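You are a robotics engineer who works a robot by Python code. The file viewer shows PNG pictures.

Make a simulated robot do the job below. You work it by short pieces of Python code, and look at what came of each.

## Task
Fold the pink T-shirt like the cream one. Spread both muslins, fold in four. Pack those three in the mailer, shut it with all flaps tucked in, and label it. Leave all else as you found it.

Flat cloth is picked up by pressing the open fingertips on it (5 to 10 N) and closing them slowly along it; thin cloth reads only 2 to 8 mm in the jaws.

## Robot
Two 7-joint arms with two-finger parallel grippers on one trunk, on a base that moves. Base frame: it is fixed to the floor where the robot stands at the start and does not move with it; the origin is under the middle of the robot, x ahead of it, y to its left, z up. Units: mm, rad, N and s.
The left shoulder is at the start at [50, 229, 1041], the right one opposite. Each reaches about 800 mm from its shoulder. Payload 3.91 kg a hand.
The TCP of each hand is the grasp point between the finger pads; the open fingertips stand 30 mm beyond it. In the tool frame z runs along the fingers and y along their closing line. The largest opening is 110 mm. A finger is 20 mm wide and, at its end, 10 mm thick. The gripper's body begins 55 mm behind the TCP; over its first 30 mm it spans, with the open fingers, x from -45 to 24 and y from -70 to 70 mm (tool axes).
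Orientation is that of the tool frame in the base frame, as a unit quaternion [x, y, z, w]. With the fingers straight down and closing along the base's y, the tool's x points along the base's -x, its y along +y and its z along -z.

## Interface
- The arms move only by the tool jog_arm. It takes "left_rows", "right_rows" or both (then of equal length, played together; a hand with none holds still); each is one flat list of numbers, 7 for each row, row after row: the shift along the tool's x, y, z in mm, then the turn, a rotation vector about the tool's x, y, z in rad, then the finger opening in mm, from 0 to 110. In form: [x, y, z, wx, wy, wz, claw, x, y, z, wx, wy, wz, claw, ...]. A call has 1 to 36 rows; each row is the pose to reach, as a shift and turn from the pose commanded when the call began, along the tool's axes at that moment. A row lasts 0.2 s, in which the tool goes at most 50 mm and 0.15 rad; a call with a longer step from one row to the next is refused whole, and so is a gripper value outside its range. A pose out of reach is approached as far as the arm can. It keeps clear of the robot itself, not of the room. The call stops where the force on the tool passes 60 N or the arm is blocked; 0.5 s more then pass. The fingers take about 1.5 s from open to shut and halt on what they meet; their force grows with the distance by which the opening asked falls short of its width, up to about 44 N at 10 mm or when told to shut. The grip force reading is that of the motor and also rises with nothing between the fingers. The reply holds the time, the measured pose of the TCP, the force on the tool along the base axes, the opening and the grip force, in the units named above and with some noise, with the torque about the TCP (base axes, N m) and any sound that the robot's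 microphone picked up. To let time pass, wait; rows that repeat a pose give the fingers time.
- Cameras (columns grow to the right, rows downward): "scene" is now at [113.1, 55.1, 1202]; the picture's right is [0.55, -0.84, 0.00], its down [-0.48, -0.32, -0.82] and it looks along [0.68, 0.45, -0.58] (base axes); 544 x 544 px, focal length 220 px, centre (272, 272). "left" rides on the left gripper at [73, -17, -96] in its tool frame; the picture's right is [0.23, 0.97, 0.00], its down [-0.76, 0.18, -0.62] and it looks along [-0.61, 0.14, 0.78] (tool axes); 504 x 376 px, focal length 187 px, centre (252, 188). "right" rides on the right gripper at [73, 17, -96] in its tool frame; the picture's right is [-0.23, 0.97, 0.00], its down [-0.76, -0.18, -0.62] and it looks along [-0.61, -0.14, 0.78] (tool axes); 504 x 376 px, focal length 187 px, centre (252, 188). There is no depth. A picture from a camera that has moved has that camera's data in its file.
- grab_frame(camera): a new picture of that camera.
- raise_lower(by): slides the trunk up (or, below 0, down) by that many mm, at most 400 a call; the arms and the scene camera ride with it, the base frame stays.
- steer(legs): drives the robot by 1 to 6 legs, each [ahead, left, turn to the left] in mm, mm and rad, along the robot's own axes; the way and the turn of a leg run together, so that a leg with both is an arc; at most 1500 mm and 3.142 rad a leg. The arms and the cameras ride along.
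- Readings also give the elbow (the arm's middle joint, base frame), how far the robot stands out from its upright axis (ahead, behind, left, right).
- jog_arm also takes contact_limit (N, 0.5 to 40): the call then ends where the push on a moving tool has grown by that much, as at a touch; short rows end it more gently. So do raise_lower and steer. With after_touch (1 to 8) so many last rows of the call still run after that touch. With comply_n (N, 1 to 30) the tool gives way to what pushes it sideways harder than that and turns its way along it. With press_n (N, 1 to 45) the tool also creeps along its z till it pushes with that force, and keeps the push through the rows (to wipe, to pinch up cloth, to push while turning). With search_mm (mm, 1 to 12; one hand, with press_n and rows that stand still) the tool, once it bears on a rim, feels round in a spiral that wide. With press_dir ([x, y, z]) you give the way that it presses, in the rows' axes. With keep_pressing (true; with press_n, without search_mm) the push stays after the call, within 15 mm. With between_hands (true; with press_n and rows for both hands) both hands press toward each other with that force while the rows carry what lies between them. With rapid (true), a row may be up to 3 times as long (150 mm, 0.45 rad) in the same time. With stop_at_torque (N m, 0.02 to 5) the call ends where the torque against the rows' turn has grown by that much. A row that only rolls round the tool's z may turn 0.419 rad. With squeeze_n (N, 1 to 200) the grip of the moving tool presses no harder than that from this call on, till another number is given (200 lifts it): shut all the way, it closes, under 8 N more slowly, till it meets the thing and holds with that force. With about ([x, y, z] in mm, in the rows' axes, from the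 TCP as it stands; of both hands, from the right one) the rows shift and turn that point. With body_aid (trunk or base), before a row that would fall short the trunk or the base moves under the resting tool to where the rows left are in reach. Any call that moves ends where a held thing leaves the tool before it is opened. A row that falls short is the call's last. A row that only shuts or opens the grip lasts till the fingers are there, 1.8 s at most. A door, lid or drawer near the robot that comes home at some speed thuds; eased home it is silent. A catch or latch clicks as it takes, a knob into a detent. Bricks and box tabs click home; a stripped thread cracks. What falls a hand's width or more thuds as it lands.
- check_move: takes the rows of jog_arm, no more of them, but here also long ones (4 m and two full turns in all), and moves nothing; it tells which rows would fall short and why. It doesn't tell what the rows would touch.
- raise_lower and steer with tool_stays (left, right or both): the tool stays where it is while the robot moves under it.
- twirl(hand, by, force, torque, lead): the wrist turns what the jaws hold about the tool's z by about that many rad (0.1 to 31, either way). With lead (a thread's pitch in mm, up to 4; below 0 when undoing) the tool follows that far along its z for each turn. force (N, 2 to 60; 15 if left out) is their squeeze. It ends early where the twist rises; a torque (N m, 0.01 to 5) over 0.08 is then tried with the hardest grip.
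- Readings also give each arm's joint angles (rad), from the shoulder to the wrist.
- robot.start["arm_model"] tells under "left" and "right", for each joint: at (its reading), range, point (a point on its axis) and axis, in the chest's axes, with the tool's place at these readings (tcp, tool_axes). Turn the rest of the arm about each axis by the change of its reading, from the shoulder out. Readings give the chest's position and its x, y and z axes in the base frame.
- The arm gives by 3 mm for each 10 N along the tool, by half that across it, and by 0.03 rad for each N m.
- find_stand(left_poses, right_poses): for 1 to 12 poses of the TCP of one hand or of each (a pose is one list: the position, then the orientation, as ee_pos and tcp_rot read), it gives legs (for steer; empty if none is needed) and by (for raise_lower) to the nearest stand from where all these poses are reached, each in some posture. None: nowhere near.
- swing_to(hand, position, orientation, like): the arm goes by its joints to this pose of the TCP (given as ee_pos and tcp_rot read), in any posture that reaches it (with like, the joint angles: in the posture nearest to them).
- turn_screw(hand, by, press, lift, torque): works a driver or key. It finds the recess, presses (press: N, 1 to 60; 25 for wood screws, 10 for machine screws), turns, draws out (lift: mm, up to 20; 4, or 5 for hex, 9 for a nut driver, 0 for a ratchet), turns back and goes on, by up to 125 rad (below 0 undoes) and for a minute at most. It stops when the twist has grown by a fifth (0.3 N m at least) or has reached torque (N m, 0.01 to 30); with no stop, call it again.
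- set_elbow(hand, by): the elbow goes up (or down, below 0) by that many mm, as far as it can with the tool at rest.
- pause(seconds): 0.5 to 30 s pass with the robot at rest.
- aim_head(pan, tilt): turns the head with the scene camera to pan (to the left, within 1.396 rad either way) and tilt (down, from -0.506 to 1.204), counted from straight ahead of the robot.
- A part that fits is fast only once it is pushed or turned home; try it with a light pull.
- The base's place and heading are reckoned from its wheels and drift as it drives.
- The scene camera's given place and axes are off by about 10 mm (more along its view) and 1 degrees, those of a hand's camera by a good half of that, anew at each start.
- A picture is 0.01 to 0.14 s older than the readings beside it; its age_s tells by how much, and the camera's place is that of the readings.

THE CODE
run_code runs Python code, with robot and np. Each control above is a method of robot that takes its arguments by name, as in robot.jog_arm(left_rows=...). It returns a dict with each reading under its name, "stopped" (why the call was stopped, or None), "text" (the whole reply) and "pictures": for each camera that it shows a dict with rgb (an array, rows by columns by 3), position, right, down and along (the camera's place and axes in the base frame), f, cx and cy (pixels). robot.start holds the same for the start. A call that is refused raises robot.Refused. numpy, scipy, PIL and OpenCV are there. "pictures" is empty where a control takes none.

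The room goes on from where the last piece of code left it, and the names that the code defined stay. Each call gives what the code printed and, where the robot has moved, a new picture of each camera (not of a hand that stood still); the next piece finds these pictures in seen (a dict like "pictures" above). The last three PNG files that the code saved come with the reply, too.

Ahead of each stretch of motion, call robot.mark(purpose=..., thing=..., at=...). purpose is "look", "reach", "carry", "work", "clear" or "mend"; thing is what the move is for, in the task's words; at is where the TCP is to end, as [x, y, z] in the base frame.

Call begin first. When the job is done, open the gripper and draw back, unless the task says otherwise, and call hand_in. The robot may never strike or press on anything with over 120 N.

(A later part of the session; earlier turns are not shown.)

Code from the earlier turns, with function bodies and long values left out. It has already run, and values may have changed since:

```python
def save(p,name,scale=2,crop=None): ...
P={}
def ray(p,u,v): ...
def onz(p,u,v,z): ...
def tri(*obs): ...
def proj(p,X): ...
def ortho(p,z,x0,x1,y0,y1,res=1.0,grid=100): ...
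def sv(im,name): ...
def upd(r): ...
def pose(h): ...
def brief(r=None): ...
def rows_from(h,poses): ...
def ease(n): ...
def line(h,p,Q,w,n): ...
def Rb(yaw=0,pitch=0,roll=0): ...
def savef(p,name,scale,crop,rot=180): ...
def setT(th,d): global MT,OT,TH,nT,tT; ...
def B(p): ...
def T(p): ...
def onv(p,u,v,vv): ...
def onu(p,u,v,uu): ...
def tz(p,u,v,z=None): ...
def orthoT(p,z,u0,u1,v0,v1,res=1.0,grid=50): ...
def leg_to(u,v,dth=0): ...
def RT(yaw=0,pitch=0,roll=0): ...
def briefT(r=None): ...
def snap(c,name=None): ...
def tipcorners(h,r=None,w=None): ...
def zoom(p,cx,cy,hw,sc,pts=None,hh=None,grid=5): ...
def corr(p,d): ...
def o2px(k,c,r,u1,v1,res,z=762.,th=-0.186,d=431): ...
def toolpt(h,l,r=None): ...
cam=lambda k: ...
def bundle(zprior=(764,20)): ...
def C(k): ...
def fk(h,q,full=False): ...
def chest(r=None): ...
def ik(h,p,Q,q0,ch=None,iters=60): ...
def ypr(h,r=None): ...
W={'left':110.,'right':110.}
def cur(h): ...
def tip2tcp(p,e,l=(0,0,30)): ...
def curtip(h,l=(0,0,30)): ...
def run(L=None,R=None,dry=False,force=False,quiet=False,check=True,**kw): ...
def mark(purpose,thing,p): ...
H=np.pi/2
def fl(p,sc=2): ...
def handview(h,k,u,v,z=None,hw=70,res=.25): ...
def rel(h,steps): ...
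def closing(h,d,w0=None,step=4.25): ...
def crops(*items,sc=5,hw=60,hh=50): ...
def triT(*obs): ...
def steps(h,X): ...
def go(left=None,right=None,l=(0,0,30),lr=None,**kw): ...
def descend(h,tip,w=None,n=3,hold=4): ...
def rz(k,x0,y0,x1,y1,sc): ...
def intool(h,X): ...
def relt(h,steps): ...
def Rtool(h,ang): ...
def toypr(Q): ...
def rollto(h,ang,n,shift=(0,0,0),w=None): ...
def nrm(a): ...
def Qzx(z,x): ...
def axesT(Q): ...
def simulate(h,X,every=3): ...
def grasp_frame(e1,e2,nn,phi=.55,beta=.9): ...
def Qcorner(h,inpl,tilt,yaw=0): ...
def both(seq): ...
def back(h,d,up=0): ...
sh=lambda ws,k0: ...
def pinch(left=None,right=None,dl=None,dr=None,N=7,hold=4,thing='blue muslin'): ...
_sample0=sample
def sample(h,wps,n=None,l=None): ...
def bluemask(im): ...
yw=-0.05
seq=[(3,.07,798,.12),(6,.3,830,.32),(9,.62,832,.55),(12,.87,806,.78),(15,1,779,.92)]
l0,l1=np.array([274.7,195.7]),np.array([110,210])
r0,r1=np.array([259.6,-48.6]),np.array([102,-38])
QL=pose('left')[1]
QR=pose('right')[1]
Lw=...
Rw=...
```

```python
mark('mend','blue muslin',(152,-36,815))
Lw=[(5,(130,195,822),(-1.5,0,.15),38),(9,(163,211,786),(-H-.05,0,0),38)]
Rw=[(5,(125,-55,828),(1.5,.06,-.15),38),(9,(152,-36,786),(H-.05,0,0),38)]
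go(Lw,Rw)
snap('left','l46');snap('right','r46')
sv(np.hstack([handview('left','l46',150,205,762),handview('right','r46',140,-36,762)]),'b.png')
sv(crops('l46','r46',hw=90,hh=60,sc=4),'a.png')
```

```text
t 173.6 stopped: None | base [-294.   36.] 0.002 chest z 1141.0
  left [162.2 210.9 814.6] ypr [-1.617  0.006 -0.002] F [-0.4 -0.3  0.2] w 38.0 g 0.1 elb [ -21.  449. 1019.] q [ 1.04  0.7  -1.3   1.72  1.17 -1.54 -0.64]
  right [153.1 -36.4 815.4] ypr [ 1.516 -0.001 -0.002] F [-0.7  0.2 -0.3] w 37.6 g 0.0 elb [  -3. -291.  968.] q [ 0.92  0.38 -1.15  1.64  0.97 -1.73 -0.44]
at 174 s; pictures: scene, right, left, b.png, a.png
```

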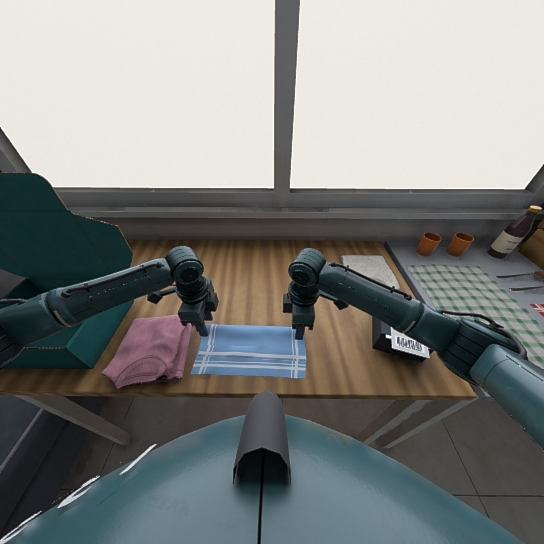

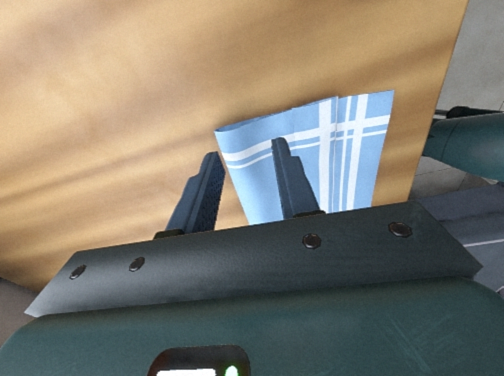

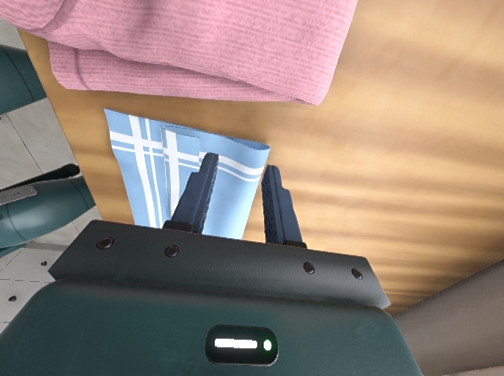

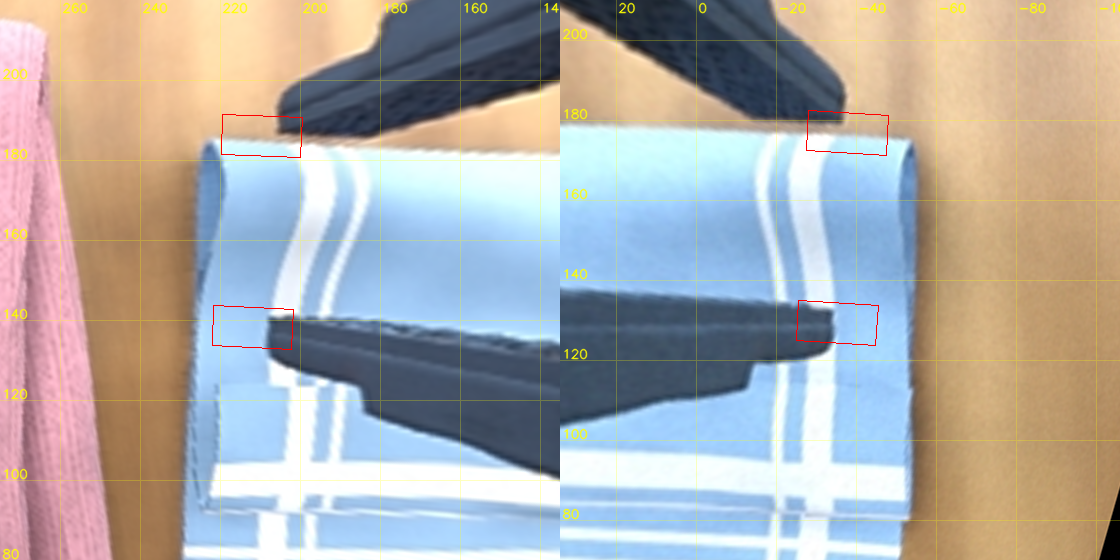

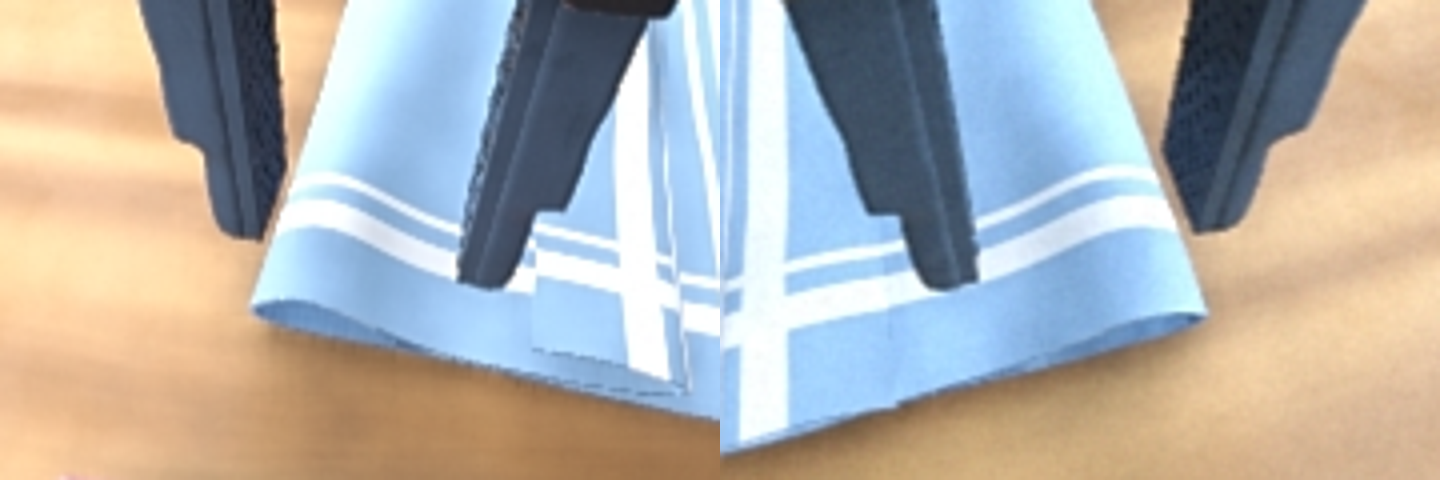

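```python
r=pinch((165,209,765),(157,-36,765),(-10,0,0),(-10,0,0),N=7)
snap('left','l47');snap('right','r47'); sv(crops('l47','r47',hw=90,hh=60,sc=4),'a.png')
if min(r['left_gripper_width'],r['right_gripper_width'])>1:
    mark('mend','blue muslin',(75,-32,910))
    a,b=curtip('left'),curtip('right')
    seq=[(3,-12,3,800),(8,-80,4,880)]
    go([(k,(a[0]+du,a[1]+dv,z),(-H-.05,0,0),0) for k,du,dv,z in seq],[(k,(b[0]+du,b[1]+dv,z),(H-.05,0,0),0) for k,du,dv,z in seq])
    snap('left','l48');snap('right','r48');sv(np.hstack([fl(P['l48'],1.6),fl(P['r48'],1.6)]),'b.png')
```

```text
[('left', array([165.9, 209. , 759.9]), 6.8), ('right', array([157.1, -35.9, 760.3]), 7.1)]
t 177.3 stopped: None | base [-294.   36.] 0.002 chest z 1141.0
  left [156.  207.9 790. ] ypr [-1.619  0.007  0.005] F [ 1.5 -2.7  5.8] w 2.4 g 43.4 elb [ -26.  448. 1008.] q [ 1.    0.69 -1.32  1.7   1.12 -1.5  -0.64]
  right [147.9 -34.5 790.7] ypr [ 1.516  0.005 -0.007] F [1.1 2.8 7.7] w 2.2 g 41.1 elb [ -10. -290.  958.] q [ 0.87  0.38 -1.17  1.62  0.93 -1.68 -0.44]
t 179.4 stopped: None | base [-294.   36.] 0.002 chest z 1140.1
  left [ 76.4 211.9 907.5] ypr [-1.619 -0.006 -0.011] F [-0.2 -1.   0. ] w 2.4 g 44.7 elb [ -39.  483. 1049.] q [ 1.11  0.84 -1.2   2.15  1.34 -1.76 -0.39]
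  right [ 67.7 -31.1 906.6] ypr [ 1.523 -0.002  0.007] F [-0.1  1.  -0.5] w 2.2 g 40.7 elb [  25. -323. 1048.] q [ 1.22  0.5  -1.35  2.04  1.32 -1.76 -0.04]
at 180 s; pictures: scene, right, left, a.png, b.png
```

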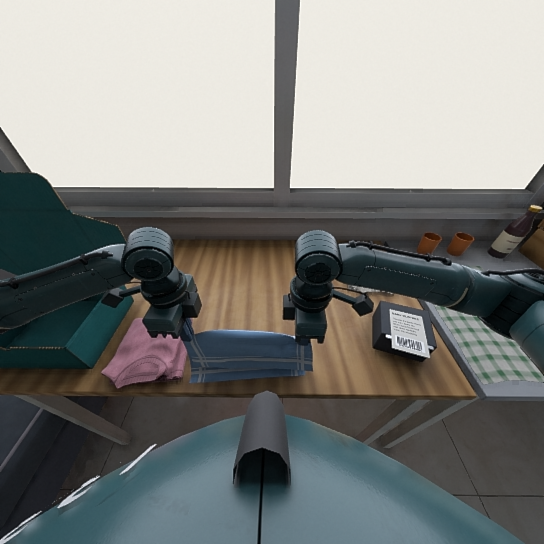

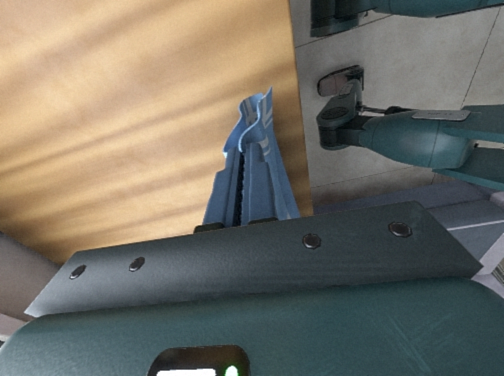

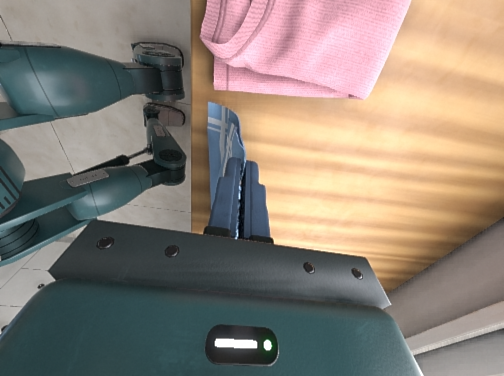

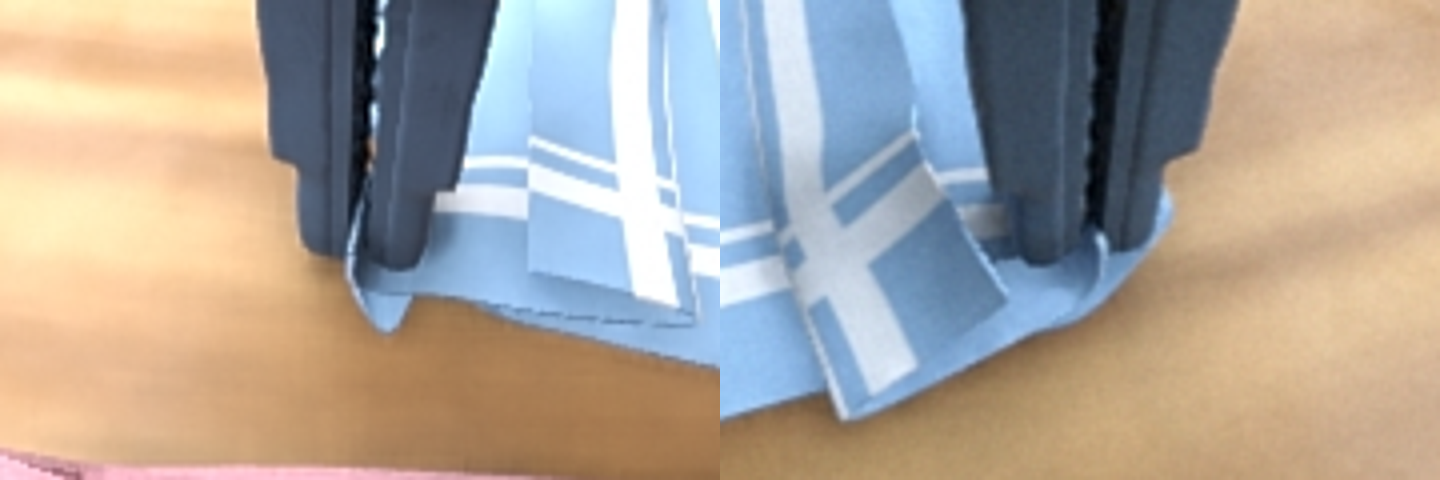

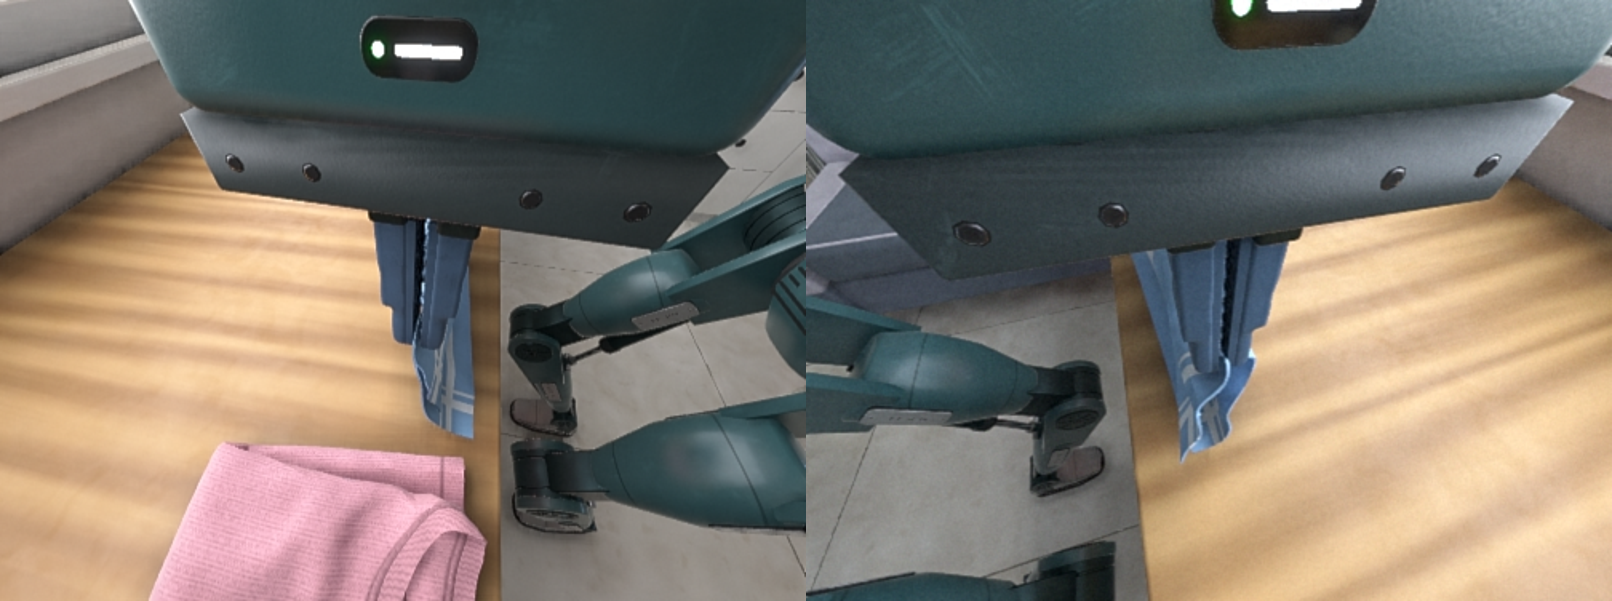

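```python
snap('scene','s48')
sv(rz('s48',170,305,330,400,8),'a.png')
sv(np.hstack([rz('l48',190,90,290,180,7),rz('r48',205,75,305,165,7)]),'b.png')
```

```text
at 180 s; pictures: a.png, b.png
```

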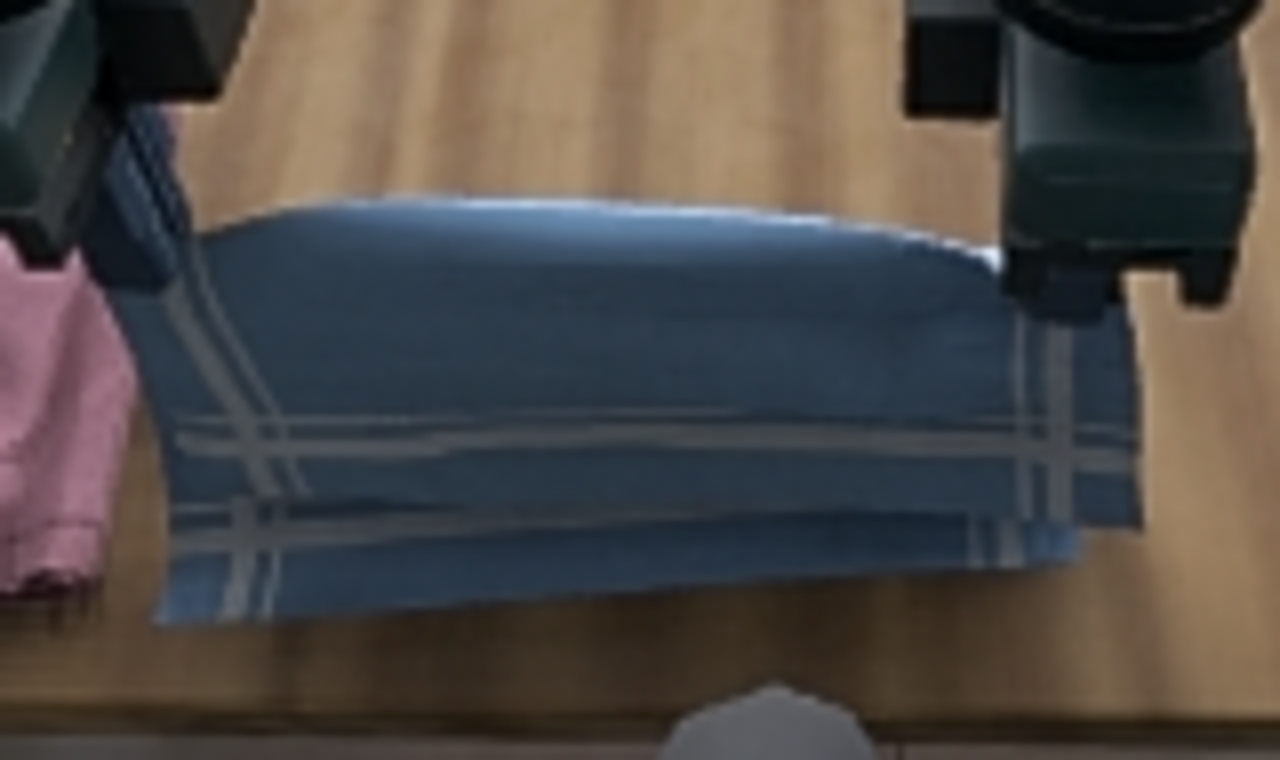

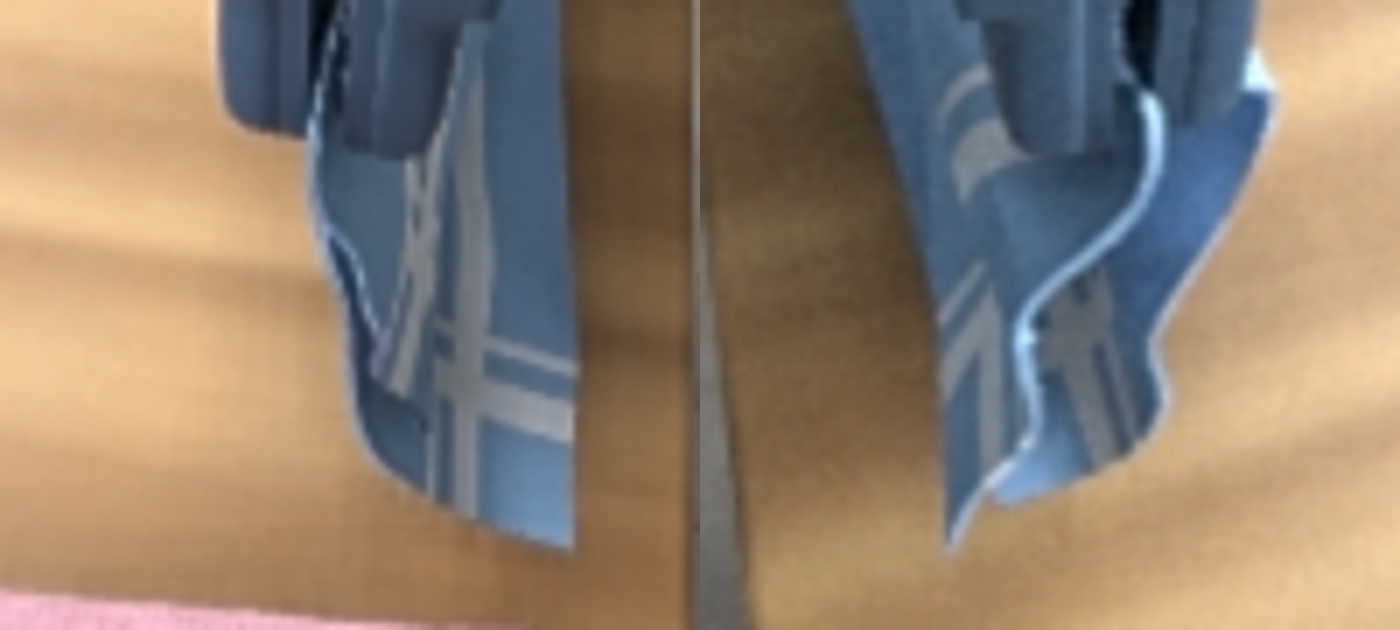

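```python
print('tips',curtip('left').round(1),curtip('right').round(1))
print('near layer right',triT(('s48',312.9,371.3),('r48',270,86)))
print('far layer right',triT(('s48',305,375.5),('r48',264,94)))
print('near layer left (wide stripe end)',triT(('s48',203.5,367),('l48',233,123.5)))
print('far layer left',triT(('s48',189.5,383.2),('l48',208,101.5)))
```

```text
tips [ 76.1 212.1 877.5] [ 67.4 -31.2 876.6]
near layer right (array([ 37.1, -56.7, 796.7]), [0.1, 0.1])
far layer right (array([ 43.8, -43.3, 757.8]), [0.3, 0.3])
near layer left (wide stripe end) (array([ 61.8, 203.8, 757.5]), [2.2, 2.2])
far layer left (array([ 26.1, 226.6, 757.3]), [0.1, 0.1])
at 180 s; pictures: none, as the robot has not moved
```

```python
mark('mend','blue muslin',(70,-28,873))
go([(3,(58,213,882),(-H,0,0),0),(7,(38,215,874),(-H,0,0),0)],[(7,(69,-27,843),(H,0,0),0)])
snap('scene','s49');snap('left','l49');snap('right','r49')
sv(rz('s49',170,315,330,410,8),'a.png')
sv(np.hstack([rz('l49',190,90,290,180,7),rz('r49',205,75,305,165,7)]),'b.png')
```

```text
t 181.5 stopped: None | base [-294.   36.] 0.002 chest z 1140.1
  left [ 38.7 215.2 903.4] ypr [-1.572  0.007 -0.004] F [ 0.3 -2.8 -0.3] w 2.4 g 43.6 elb [ -57.  498. 1046.] q [ 1.06  0.9  -1.19  2.29  1.32 -1.74 -0.26]
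  right [ 69.1 -26.2 873.1] ypr [ 1.567 -0.003 -0.   ] F [-0.6  2.4  0.1] w 2.2 g 41.3 elb [  20. -321. 1033.] q [ 1.17  0.49 -1.4   2.01  1.24 -1.7  -0.1 ]
at 182 s; pictures: scene, right, left, a.png, b.png
```

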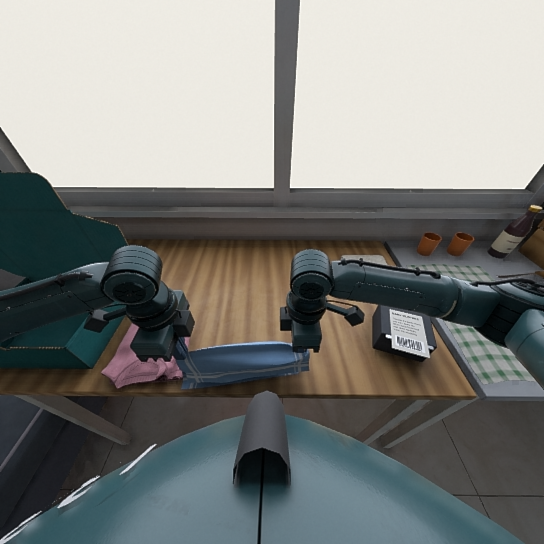

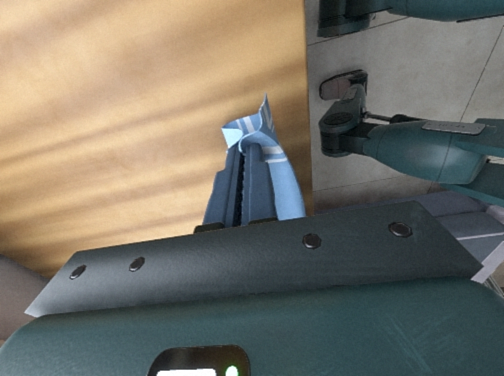

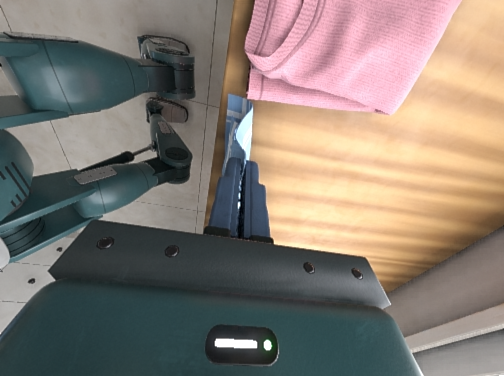

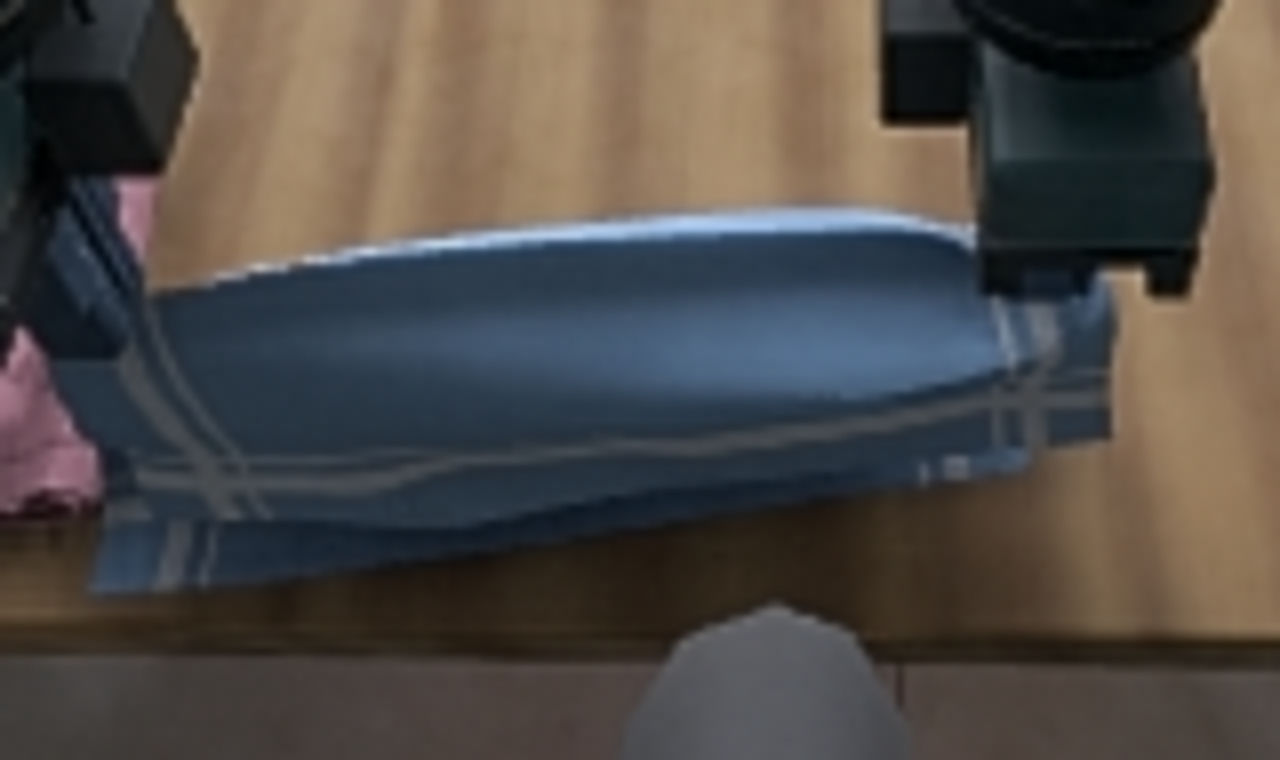

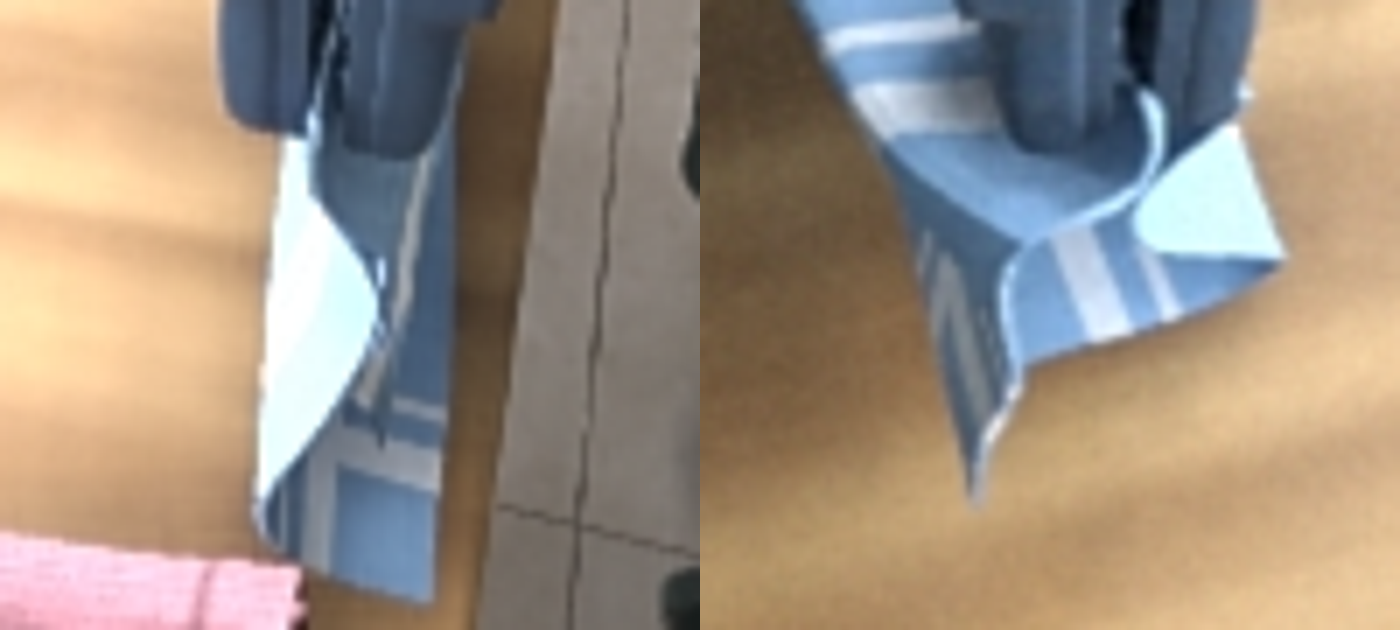

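```python
print('near right',triT(('s49',309,369.8),('r49',265.7,92.9)))
print('far right',tz(C('s49'),298.8,373.5,759).round(1))
print('near left',triT(('s49',188.8,379.8),('l49',235.3,116.4)))
print('far left',triT(('s49',181.3,389),('l49',228,93.7)))
```

```text
near right (array([ 46.5, -51.6, 780.9]), [0.9, 0.9])
far right [ 47.7 -29.1 759. ]
near left (array([ 25.8, 223.3, 777. ]), [0.2, 0.2])
far left (array([ 12.5, 241.4, 759. ]), [0.2, 0.2])
at 182 s; pictures: none, as the robot has not moved
```

```python
mark('mend','blue muslin',(134,-6,805))
Lw=[(3,(30,228,859),(-H,0,0),0),(6,(66,230,843),(-H,0,0),0),(9,(98,231,810),(-H,0,-.08),0),(12,(112,231,776),(-H,0,-.15),0)]
Rw=[(3,(70,-9,826),(H,0,0),0),(6,(98,-8,820),(H,0,0),0),(9,(124,-7,799),(H,0,.08),0),(12,(135,-7,776),(H,0,.15),0)]
go(Lw,Rw)
snap('scene','s50');snap('left','l50');snap('right','r50')
sv(orthoT(C('s50'),761,-20,240,-120,300,0.4,20),'a.png')
sv(crops('l50','r50',hw=120,hh=80,sc=3),'b.png')
```

```text
t 184.9 stopped: None | base [-294.   36.] 0.002 chest z 1140.1
  left [116.2 232.2 806.9] ypr [-1.573 -0.007 -0.14 ] F [-0.6 -0.2 -0.3] w 2.4 g 44.0 elb [ -41.  468. 1014.] q [ 0.98  0.77 -1.27  1.8   1.25 -1.62 -0.6 ]
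  right [138.8  -7.6 805. ] ypr [ 1.573 -0.005  0.15 ] F [-0.1  0.1 -0.2] w 2.2 g 40.7 elb [  29. -273. 1011.] q [ 1.12  0.33 -1.42  1.51  1.28 -1.6  -0.42]
at 185 s; pictures: scene, right, left, a.png, b.png
```

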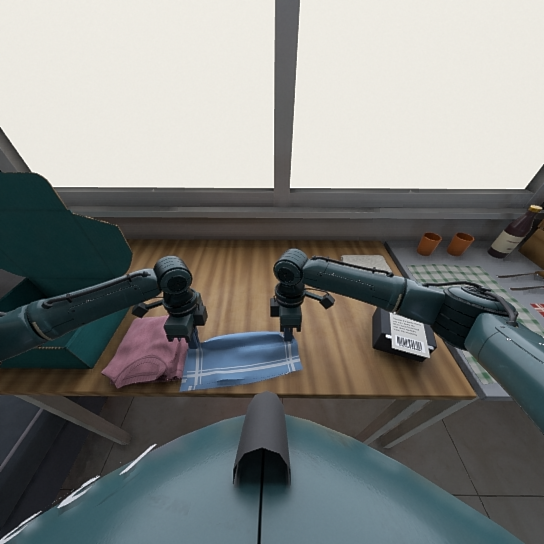

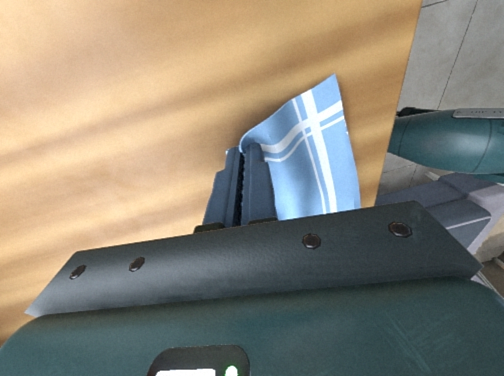

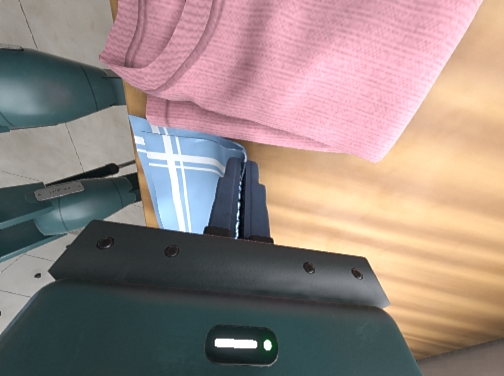

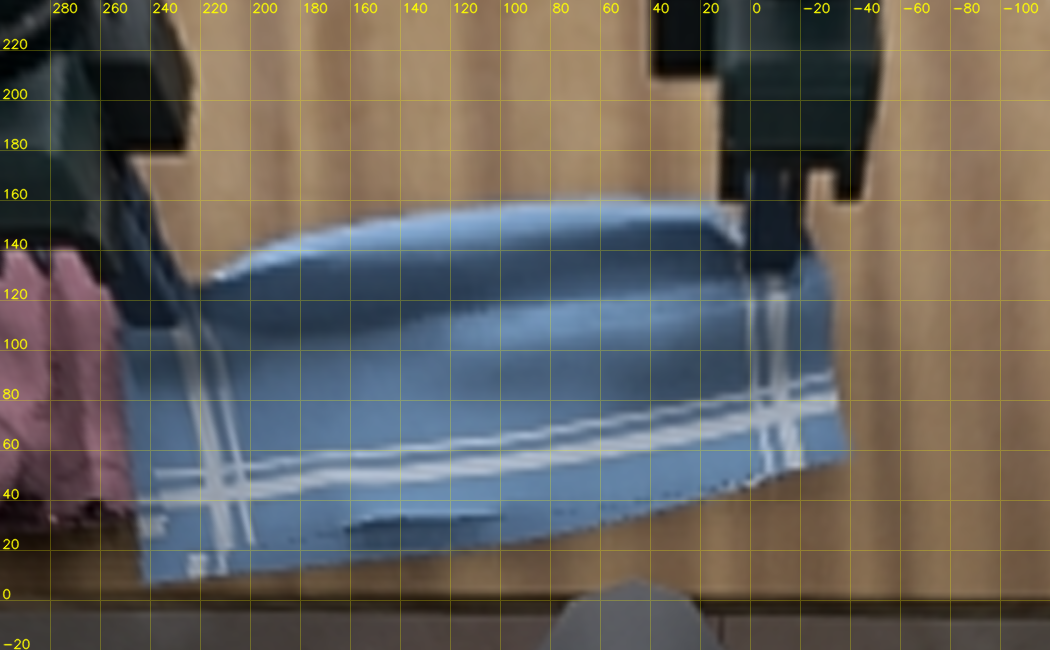

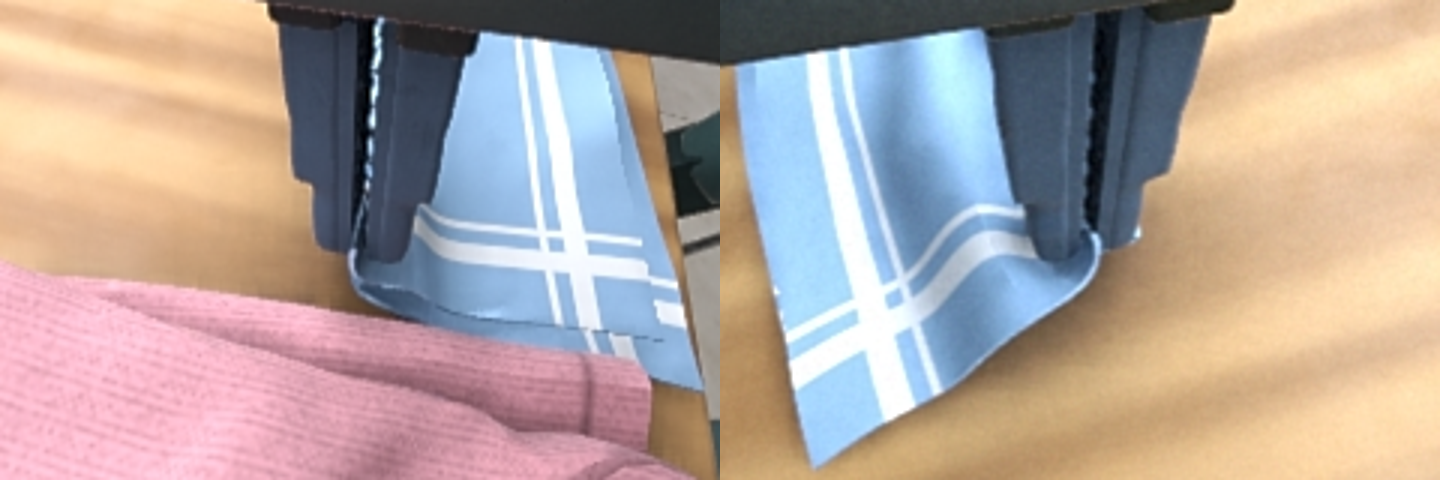

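```python
mark('clear','blue muslin',(150,-80,900))
Lw=[(2,(120,231,777),(-H,0,-.15),18),(4,(138,231,790),(-H,0,-.12),24),(9,(140,245,865),(-1.25,.1,.05),41)]
Rw=[(2,(143,-7,777),(H,0,.15),18),(4,(160,-7,790),(H,0,.12),24),(9,(160,-70,870),(1.35,.25,0),41)]
go(Lw,Rw)
snap('scene','s51');snap('left','l51');snap('right','r51')
sv(orthoT(C('s51'),761,-20,240,-120,300,0.4,20),'a.png')
sv(np.hstack([fl(P['l51'],1.6),fl(P['r51'],1.6)]),'b.png')
```

```text
t 187.2 stopped: None | base [-294.   36.] 0.002 chest z 1141.1
  left [138.7 247.5 894.6] ypr [-1.25   0.098  0.049] F [-0.5 -0.1  0.1] w 40.7 g 0.1 elb [ -58.  500. 1048.] q [ 1.06  0.91 -1.13  1.98  1.28 -1.6  -0.27]
  right [159.  -77.7 899.2] ypr [ 1.352  0.249 -0.001] F [-0.5 -0.2 -0.5] w 41.0 g 0.2 elb [ -10. -376. 1044.] q [ 1.14  0.69 -1.22  1.85  1.34 -1.48 -0.28]
at 187 s; pictures: scene, right, left, a.png, b.png
```

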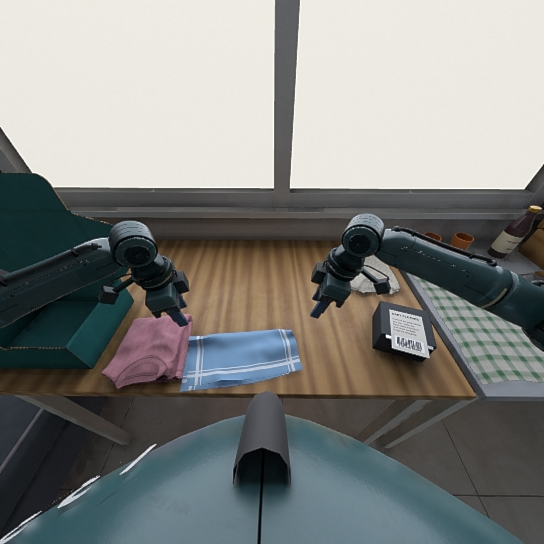

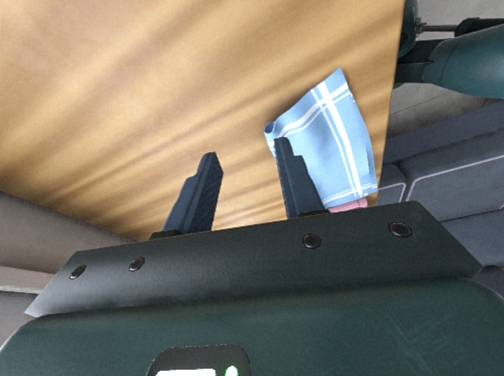

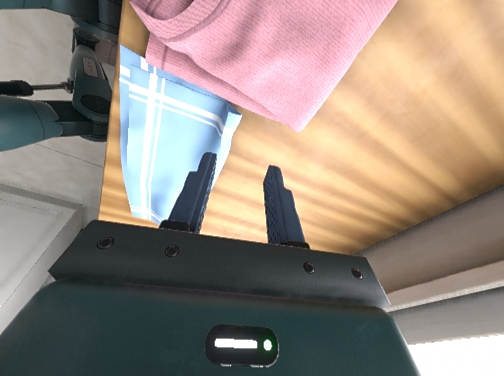

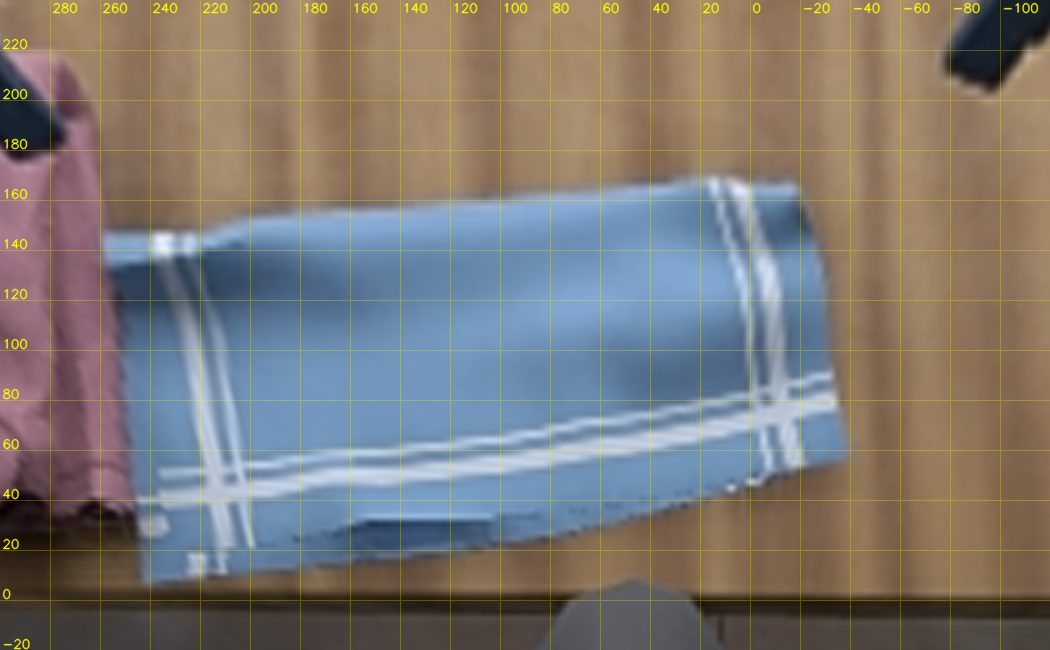

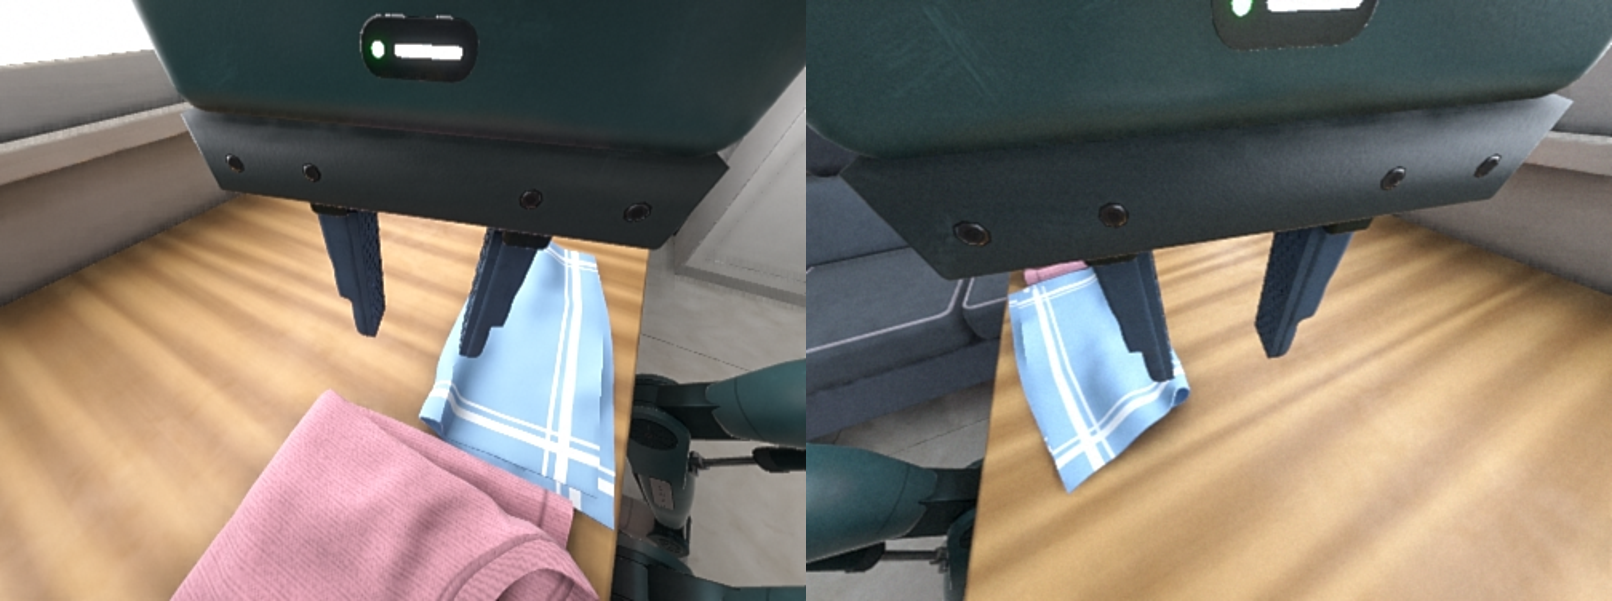

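```python
sv(np.hstack([rz('r51',255,60,365,170,7),rz('s51',215,310,325,420,7)]),'a.png')
for nme,a,b in [('top corner',(302.5,370),(340.5,68))]: print(nme,triT(('s51',*a),('r51',*b)))
```

```text
top corner (array([ 58.6, -39.4, 754.2]), [0.1, 0.1])
at 187 s; pictures: a.png
```

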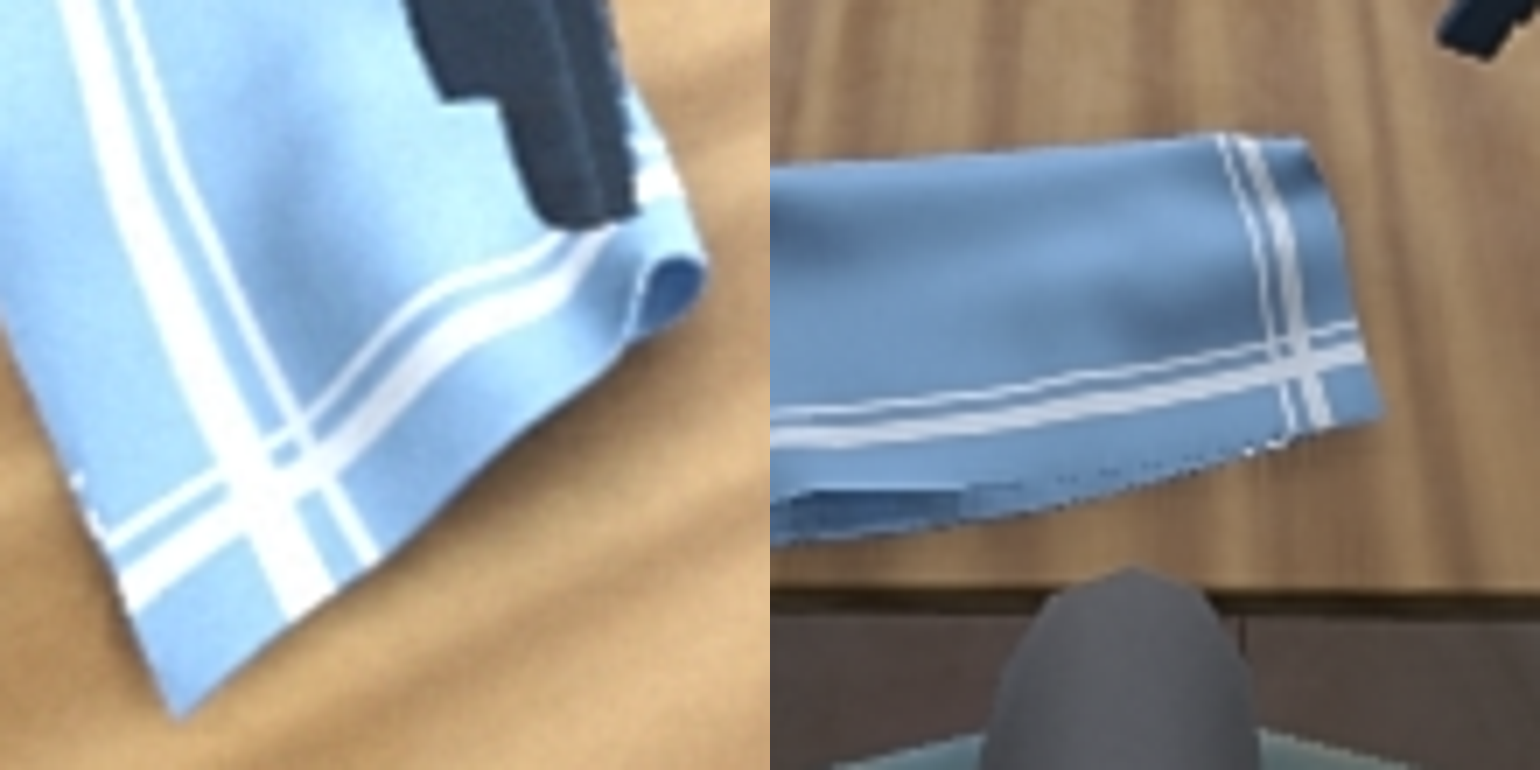

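```python
mark('reach','blue muslin',(95,111,816))
go([(6,(108,150,830),(-.5,0,0),44),(12,(95,111,786),(.125,0,0),44)],[(10,(120,-95,885),(1.4,.6,0),41)])
snap('left','l52')
sv(handview('left','l52',95,111,761,hw=165,res=.4),'a.png')
```

```text
t 190.5 stopped: None | base [-294.   36.] 0.002 chest z 1141.6
  left [ 95.3 110.8 816. ] ypr [ 0.13  -0.006  0.002] F [-0.2 -0.2  0.2] w 40.7 g 0.0 elb [-18. 385. 961.] q [ 0.86  0.46 -1.19  1.87  0.98 -1.76  1.36]
  right [ 117.2 -112.   909.7] ypr [ 1.398  0.603 -0.   ] F [ 0.  -0.1 -0.1] w 41.0 g 0.0 elb [ -95. -447. 1042.] q [ 0.92  1.02 -1.05  2.06  1.54 -1.14 -0.51]
at 190 s; pictures: scene, right, left, a.png
```

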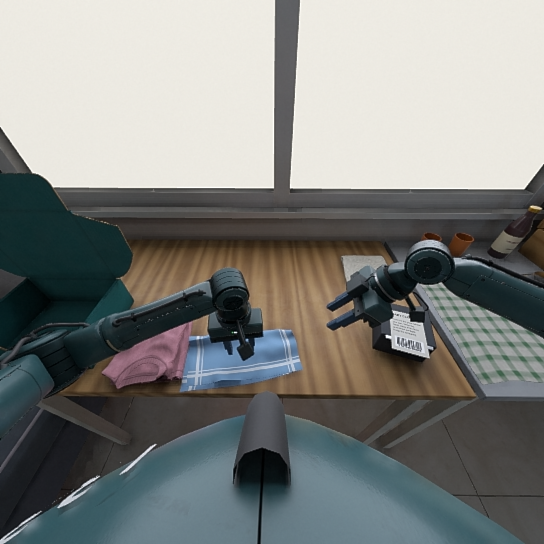

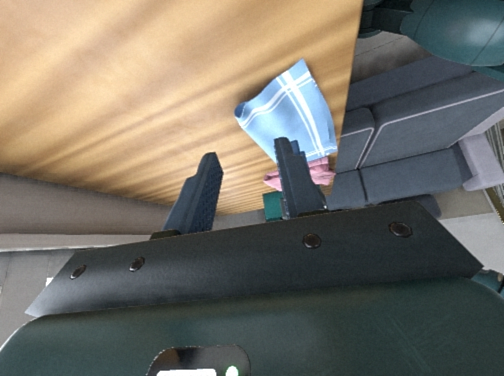

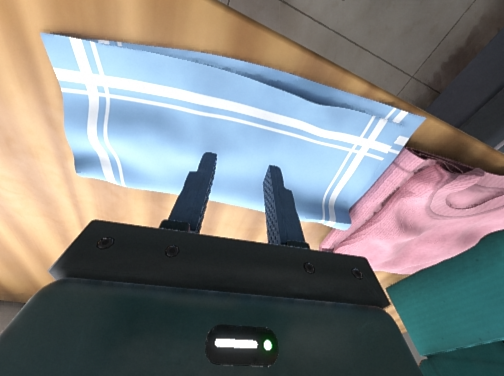

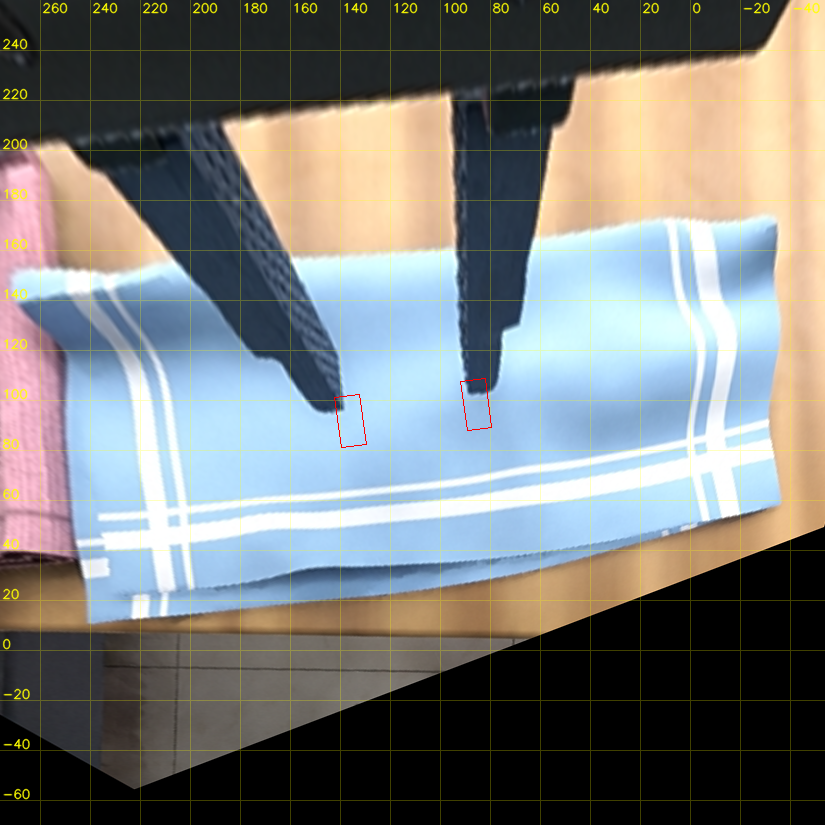

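```python
r=pinch((93,111,766),None,(0,0,0),None,N=9)
snap('left','l53')
if r['left_gripper_width']>1:
    mark('work','blue muslin',(98,118,850))
    t=curtip('left'); go([(5,t+[3,5,60],(.125,0,0),0)])
snap('left','l54');snap('right','r54')
sv(np.hstack([fl(P['l53'],1.6),fl(P['l54'],1.6)]),'a.png'); sv(fl(P['r54'],2),'b.png')
```

```text
[('left', array([ 92.9, 110.4, 759.3]), 7.9)]
t 196.4 stopped: None | base [-294.   36.] 0.002 chest z 1141.8
  left [ 93.2 110.  789.2] ypr [0.122 0.002 0.002] F [-1.7  1.1  9.8] w 0.0 g 31.5 elb [-26. 385. 951.] q [ 0.82  0.45 -1.22  1.83  0.92 -1.7   1.34]
  right [ 116.7 -111.8  910. ] ypr [ 1.399  0.602 -0.002] F [-0.2 -0.  -0.1] w 41.0 g 0.0 elb [ -95. -446. 1042.] q [ 0.92  1.02 -1.05  2.06  1.54 -1.14 -0.51]
at 196 s; pictures: scene, left, a.png, b.png
```

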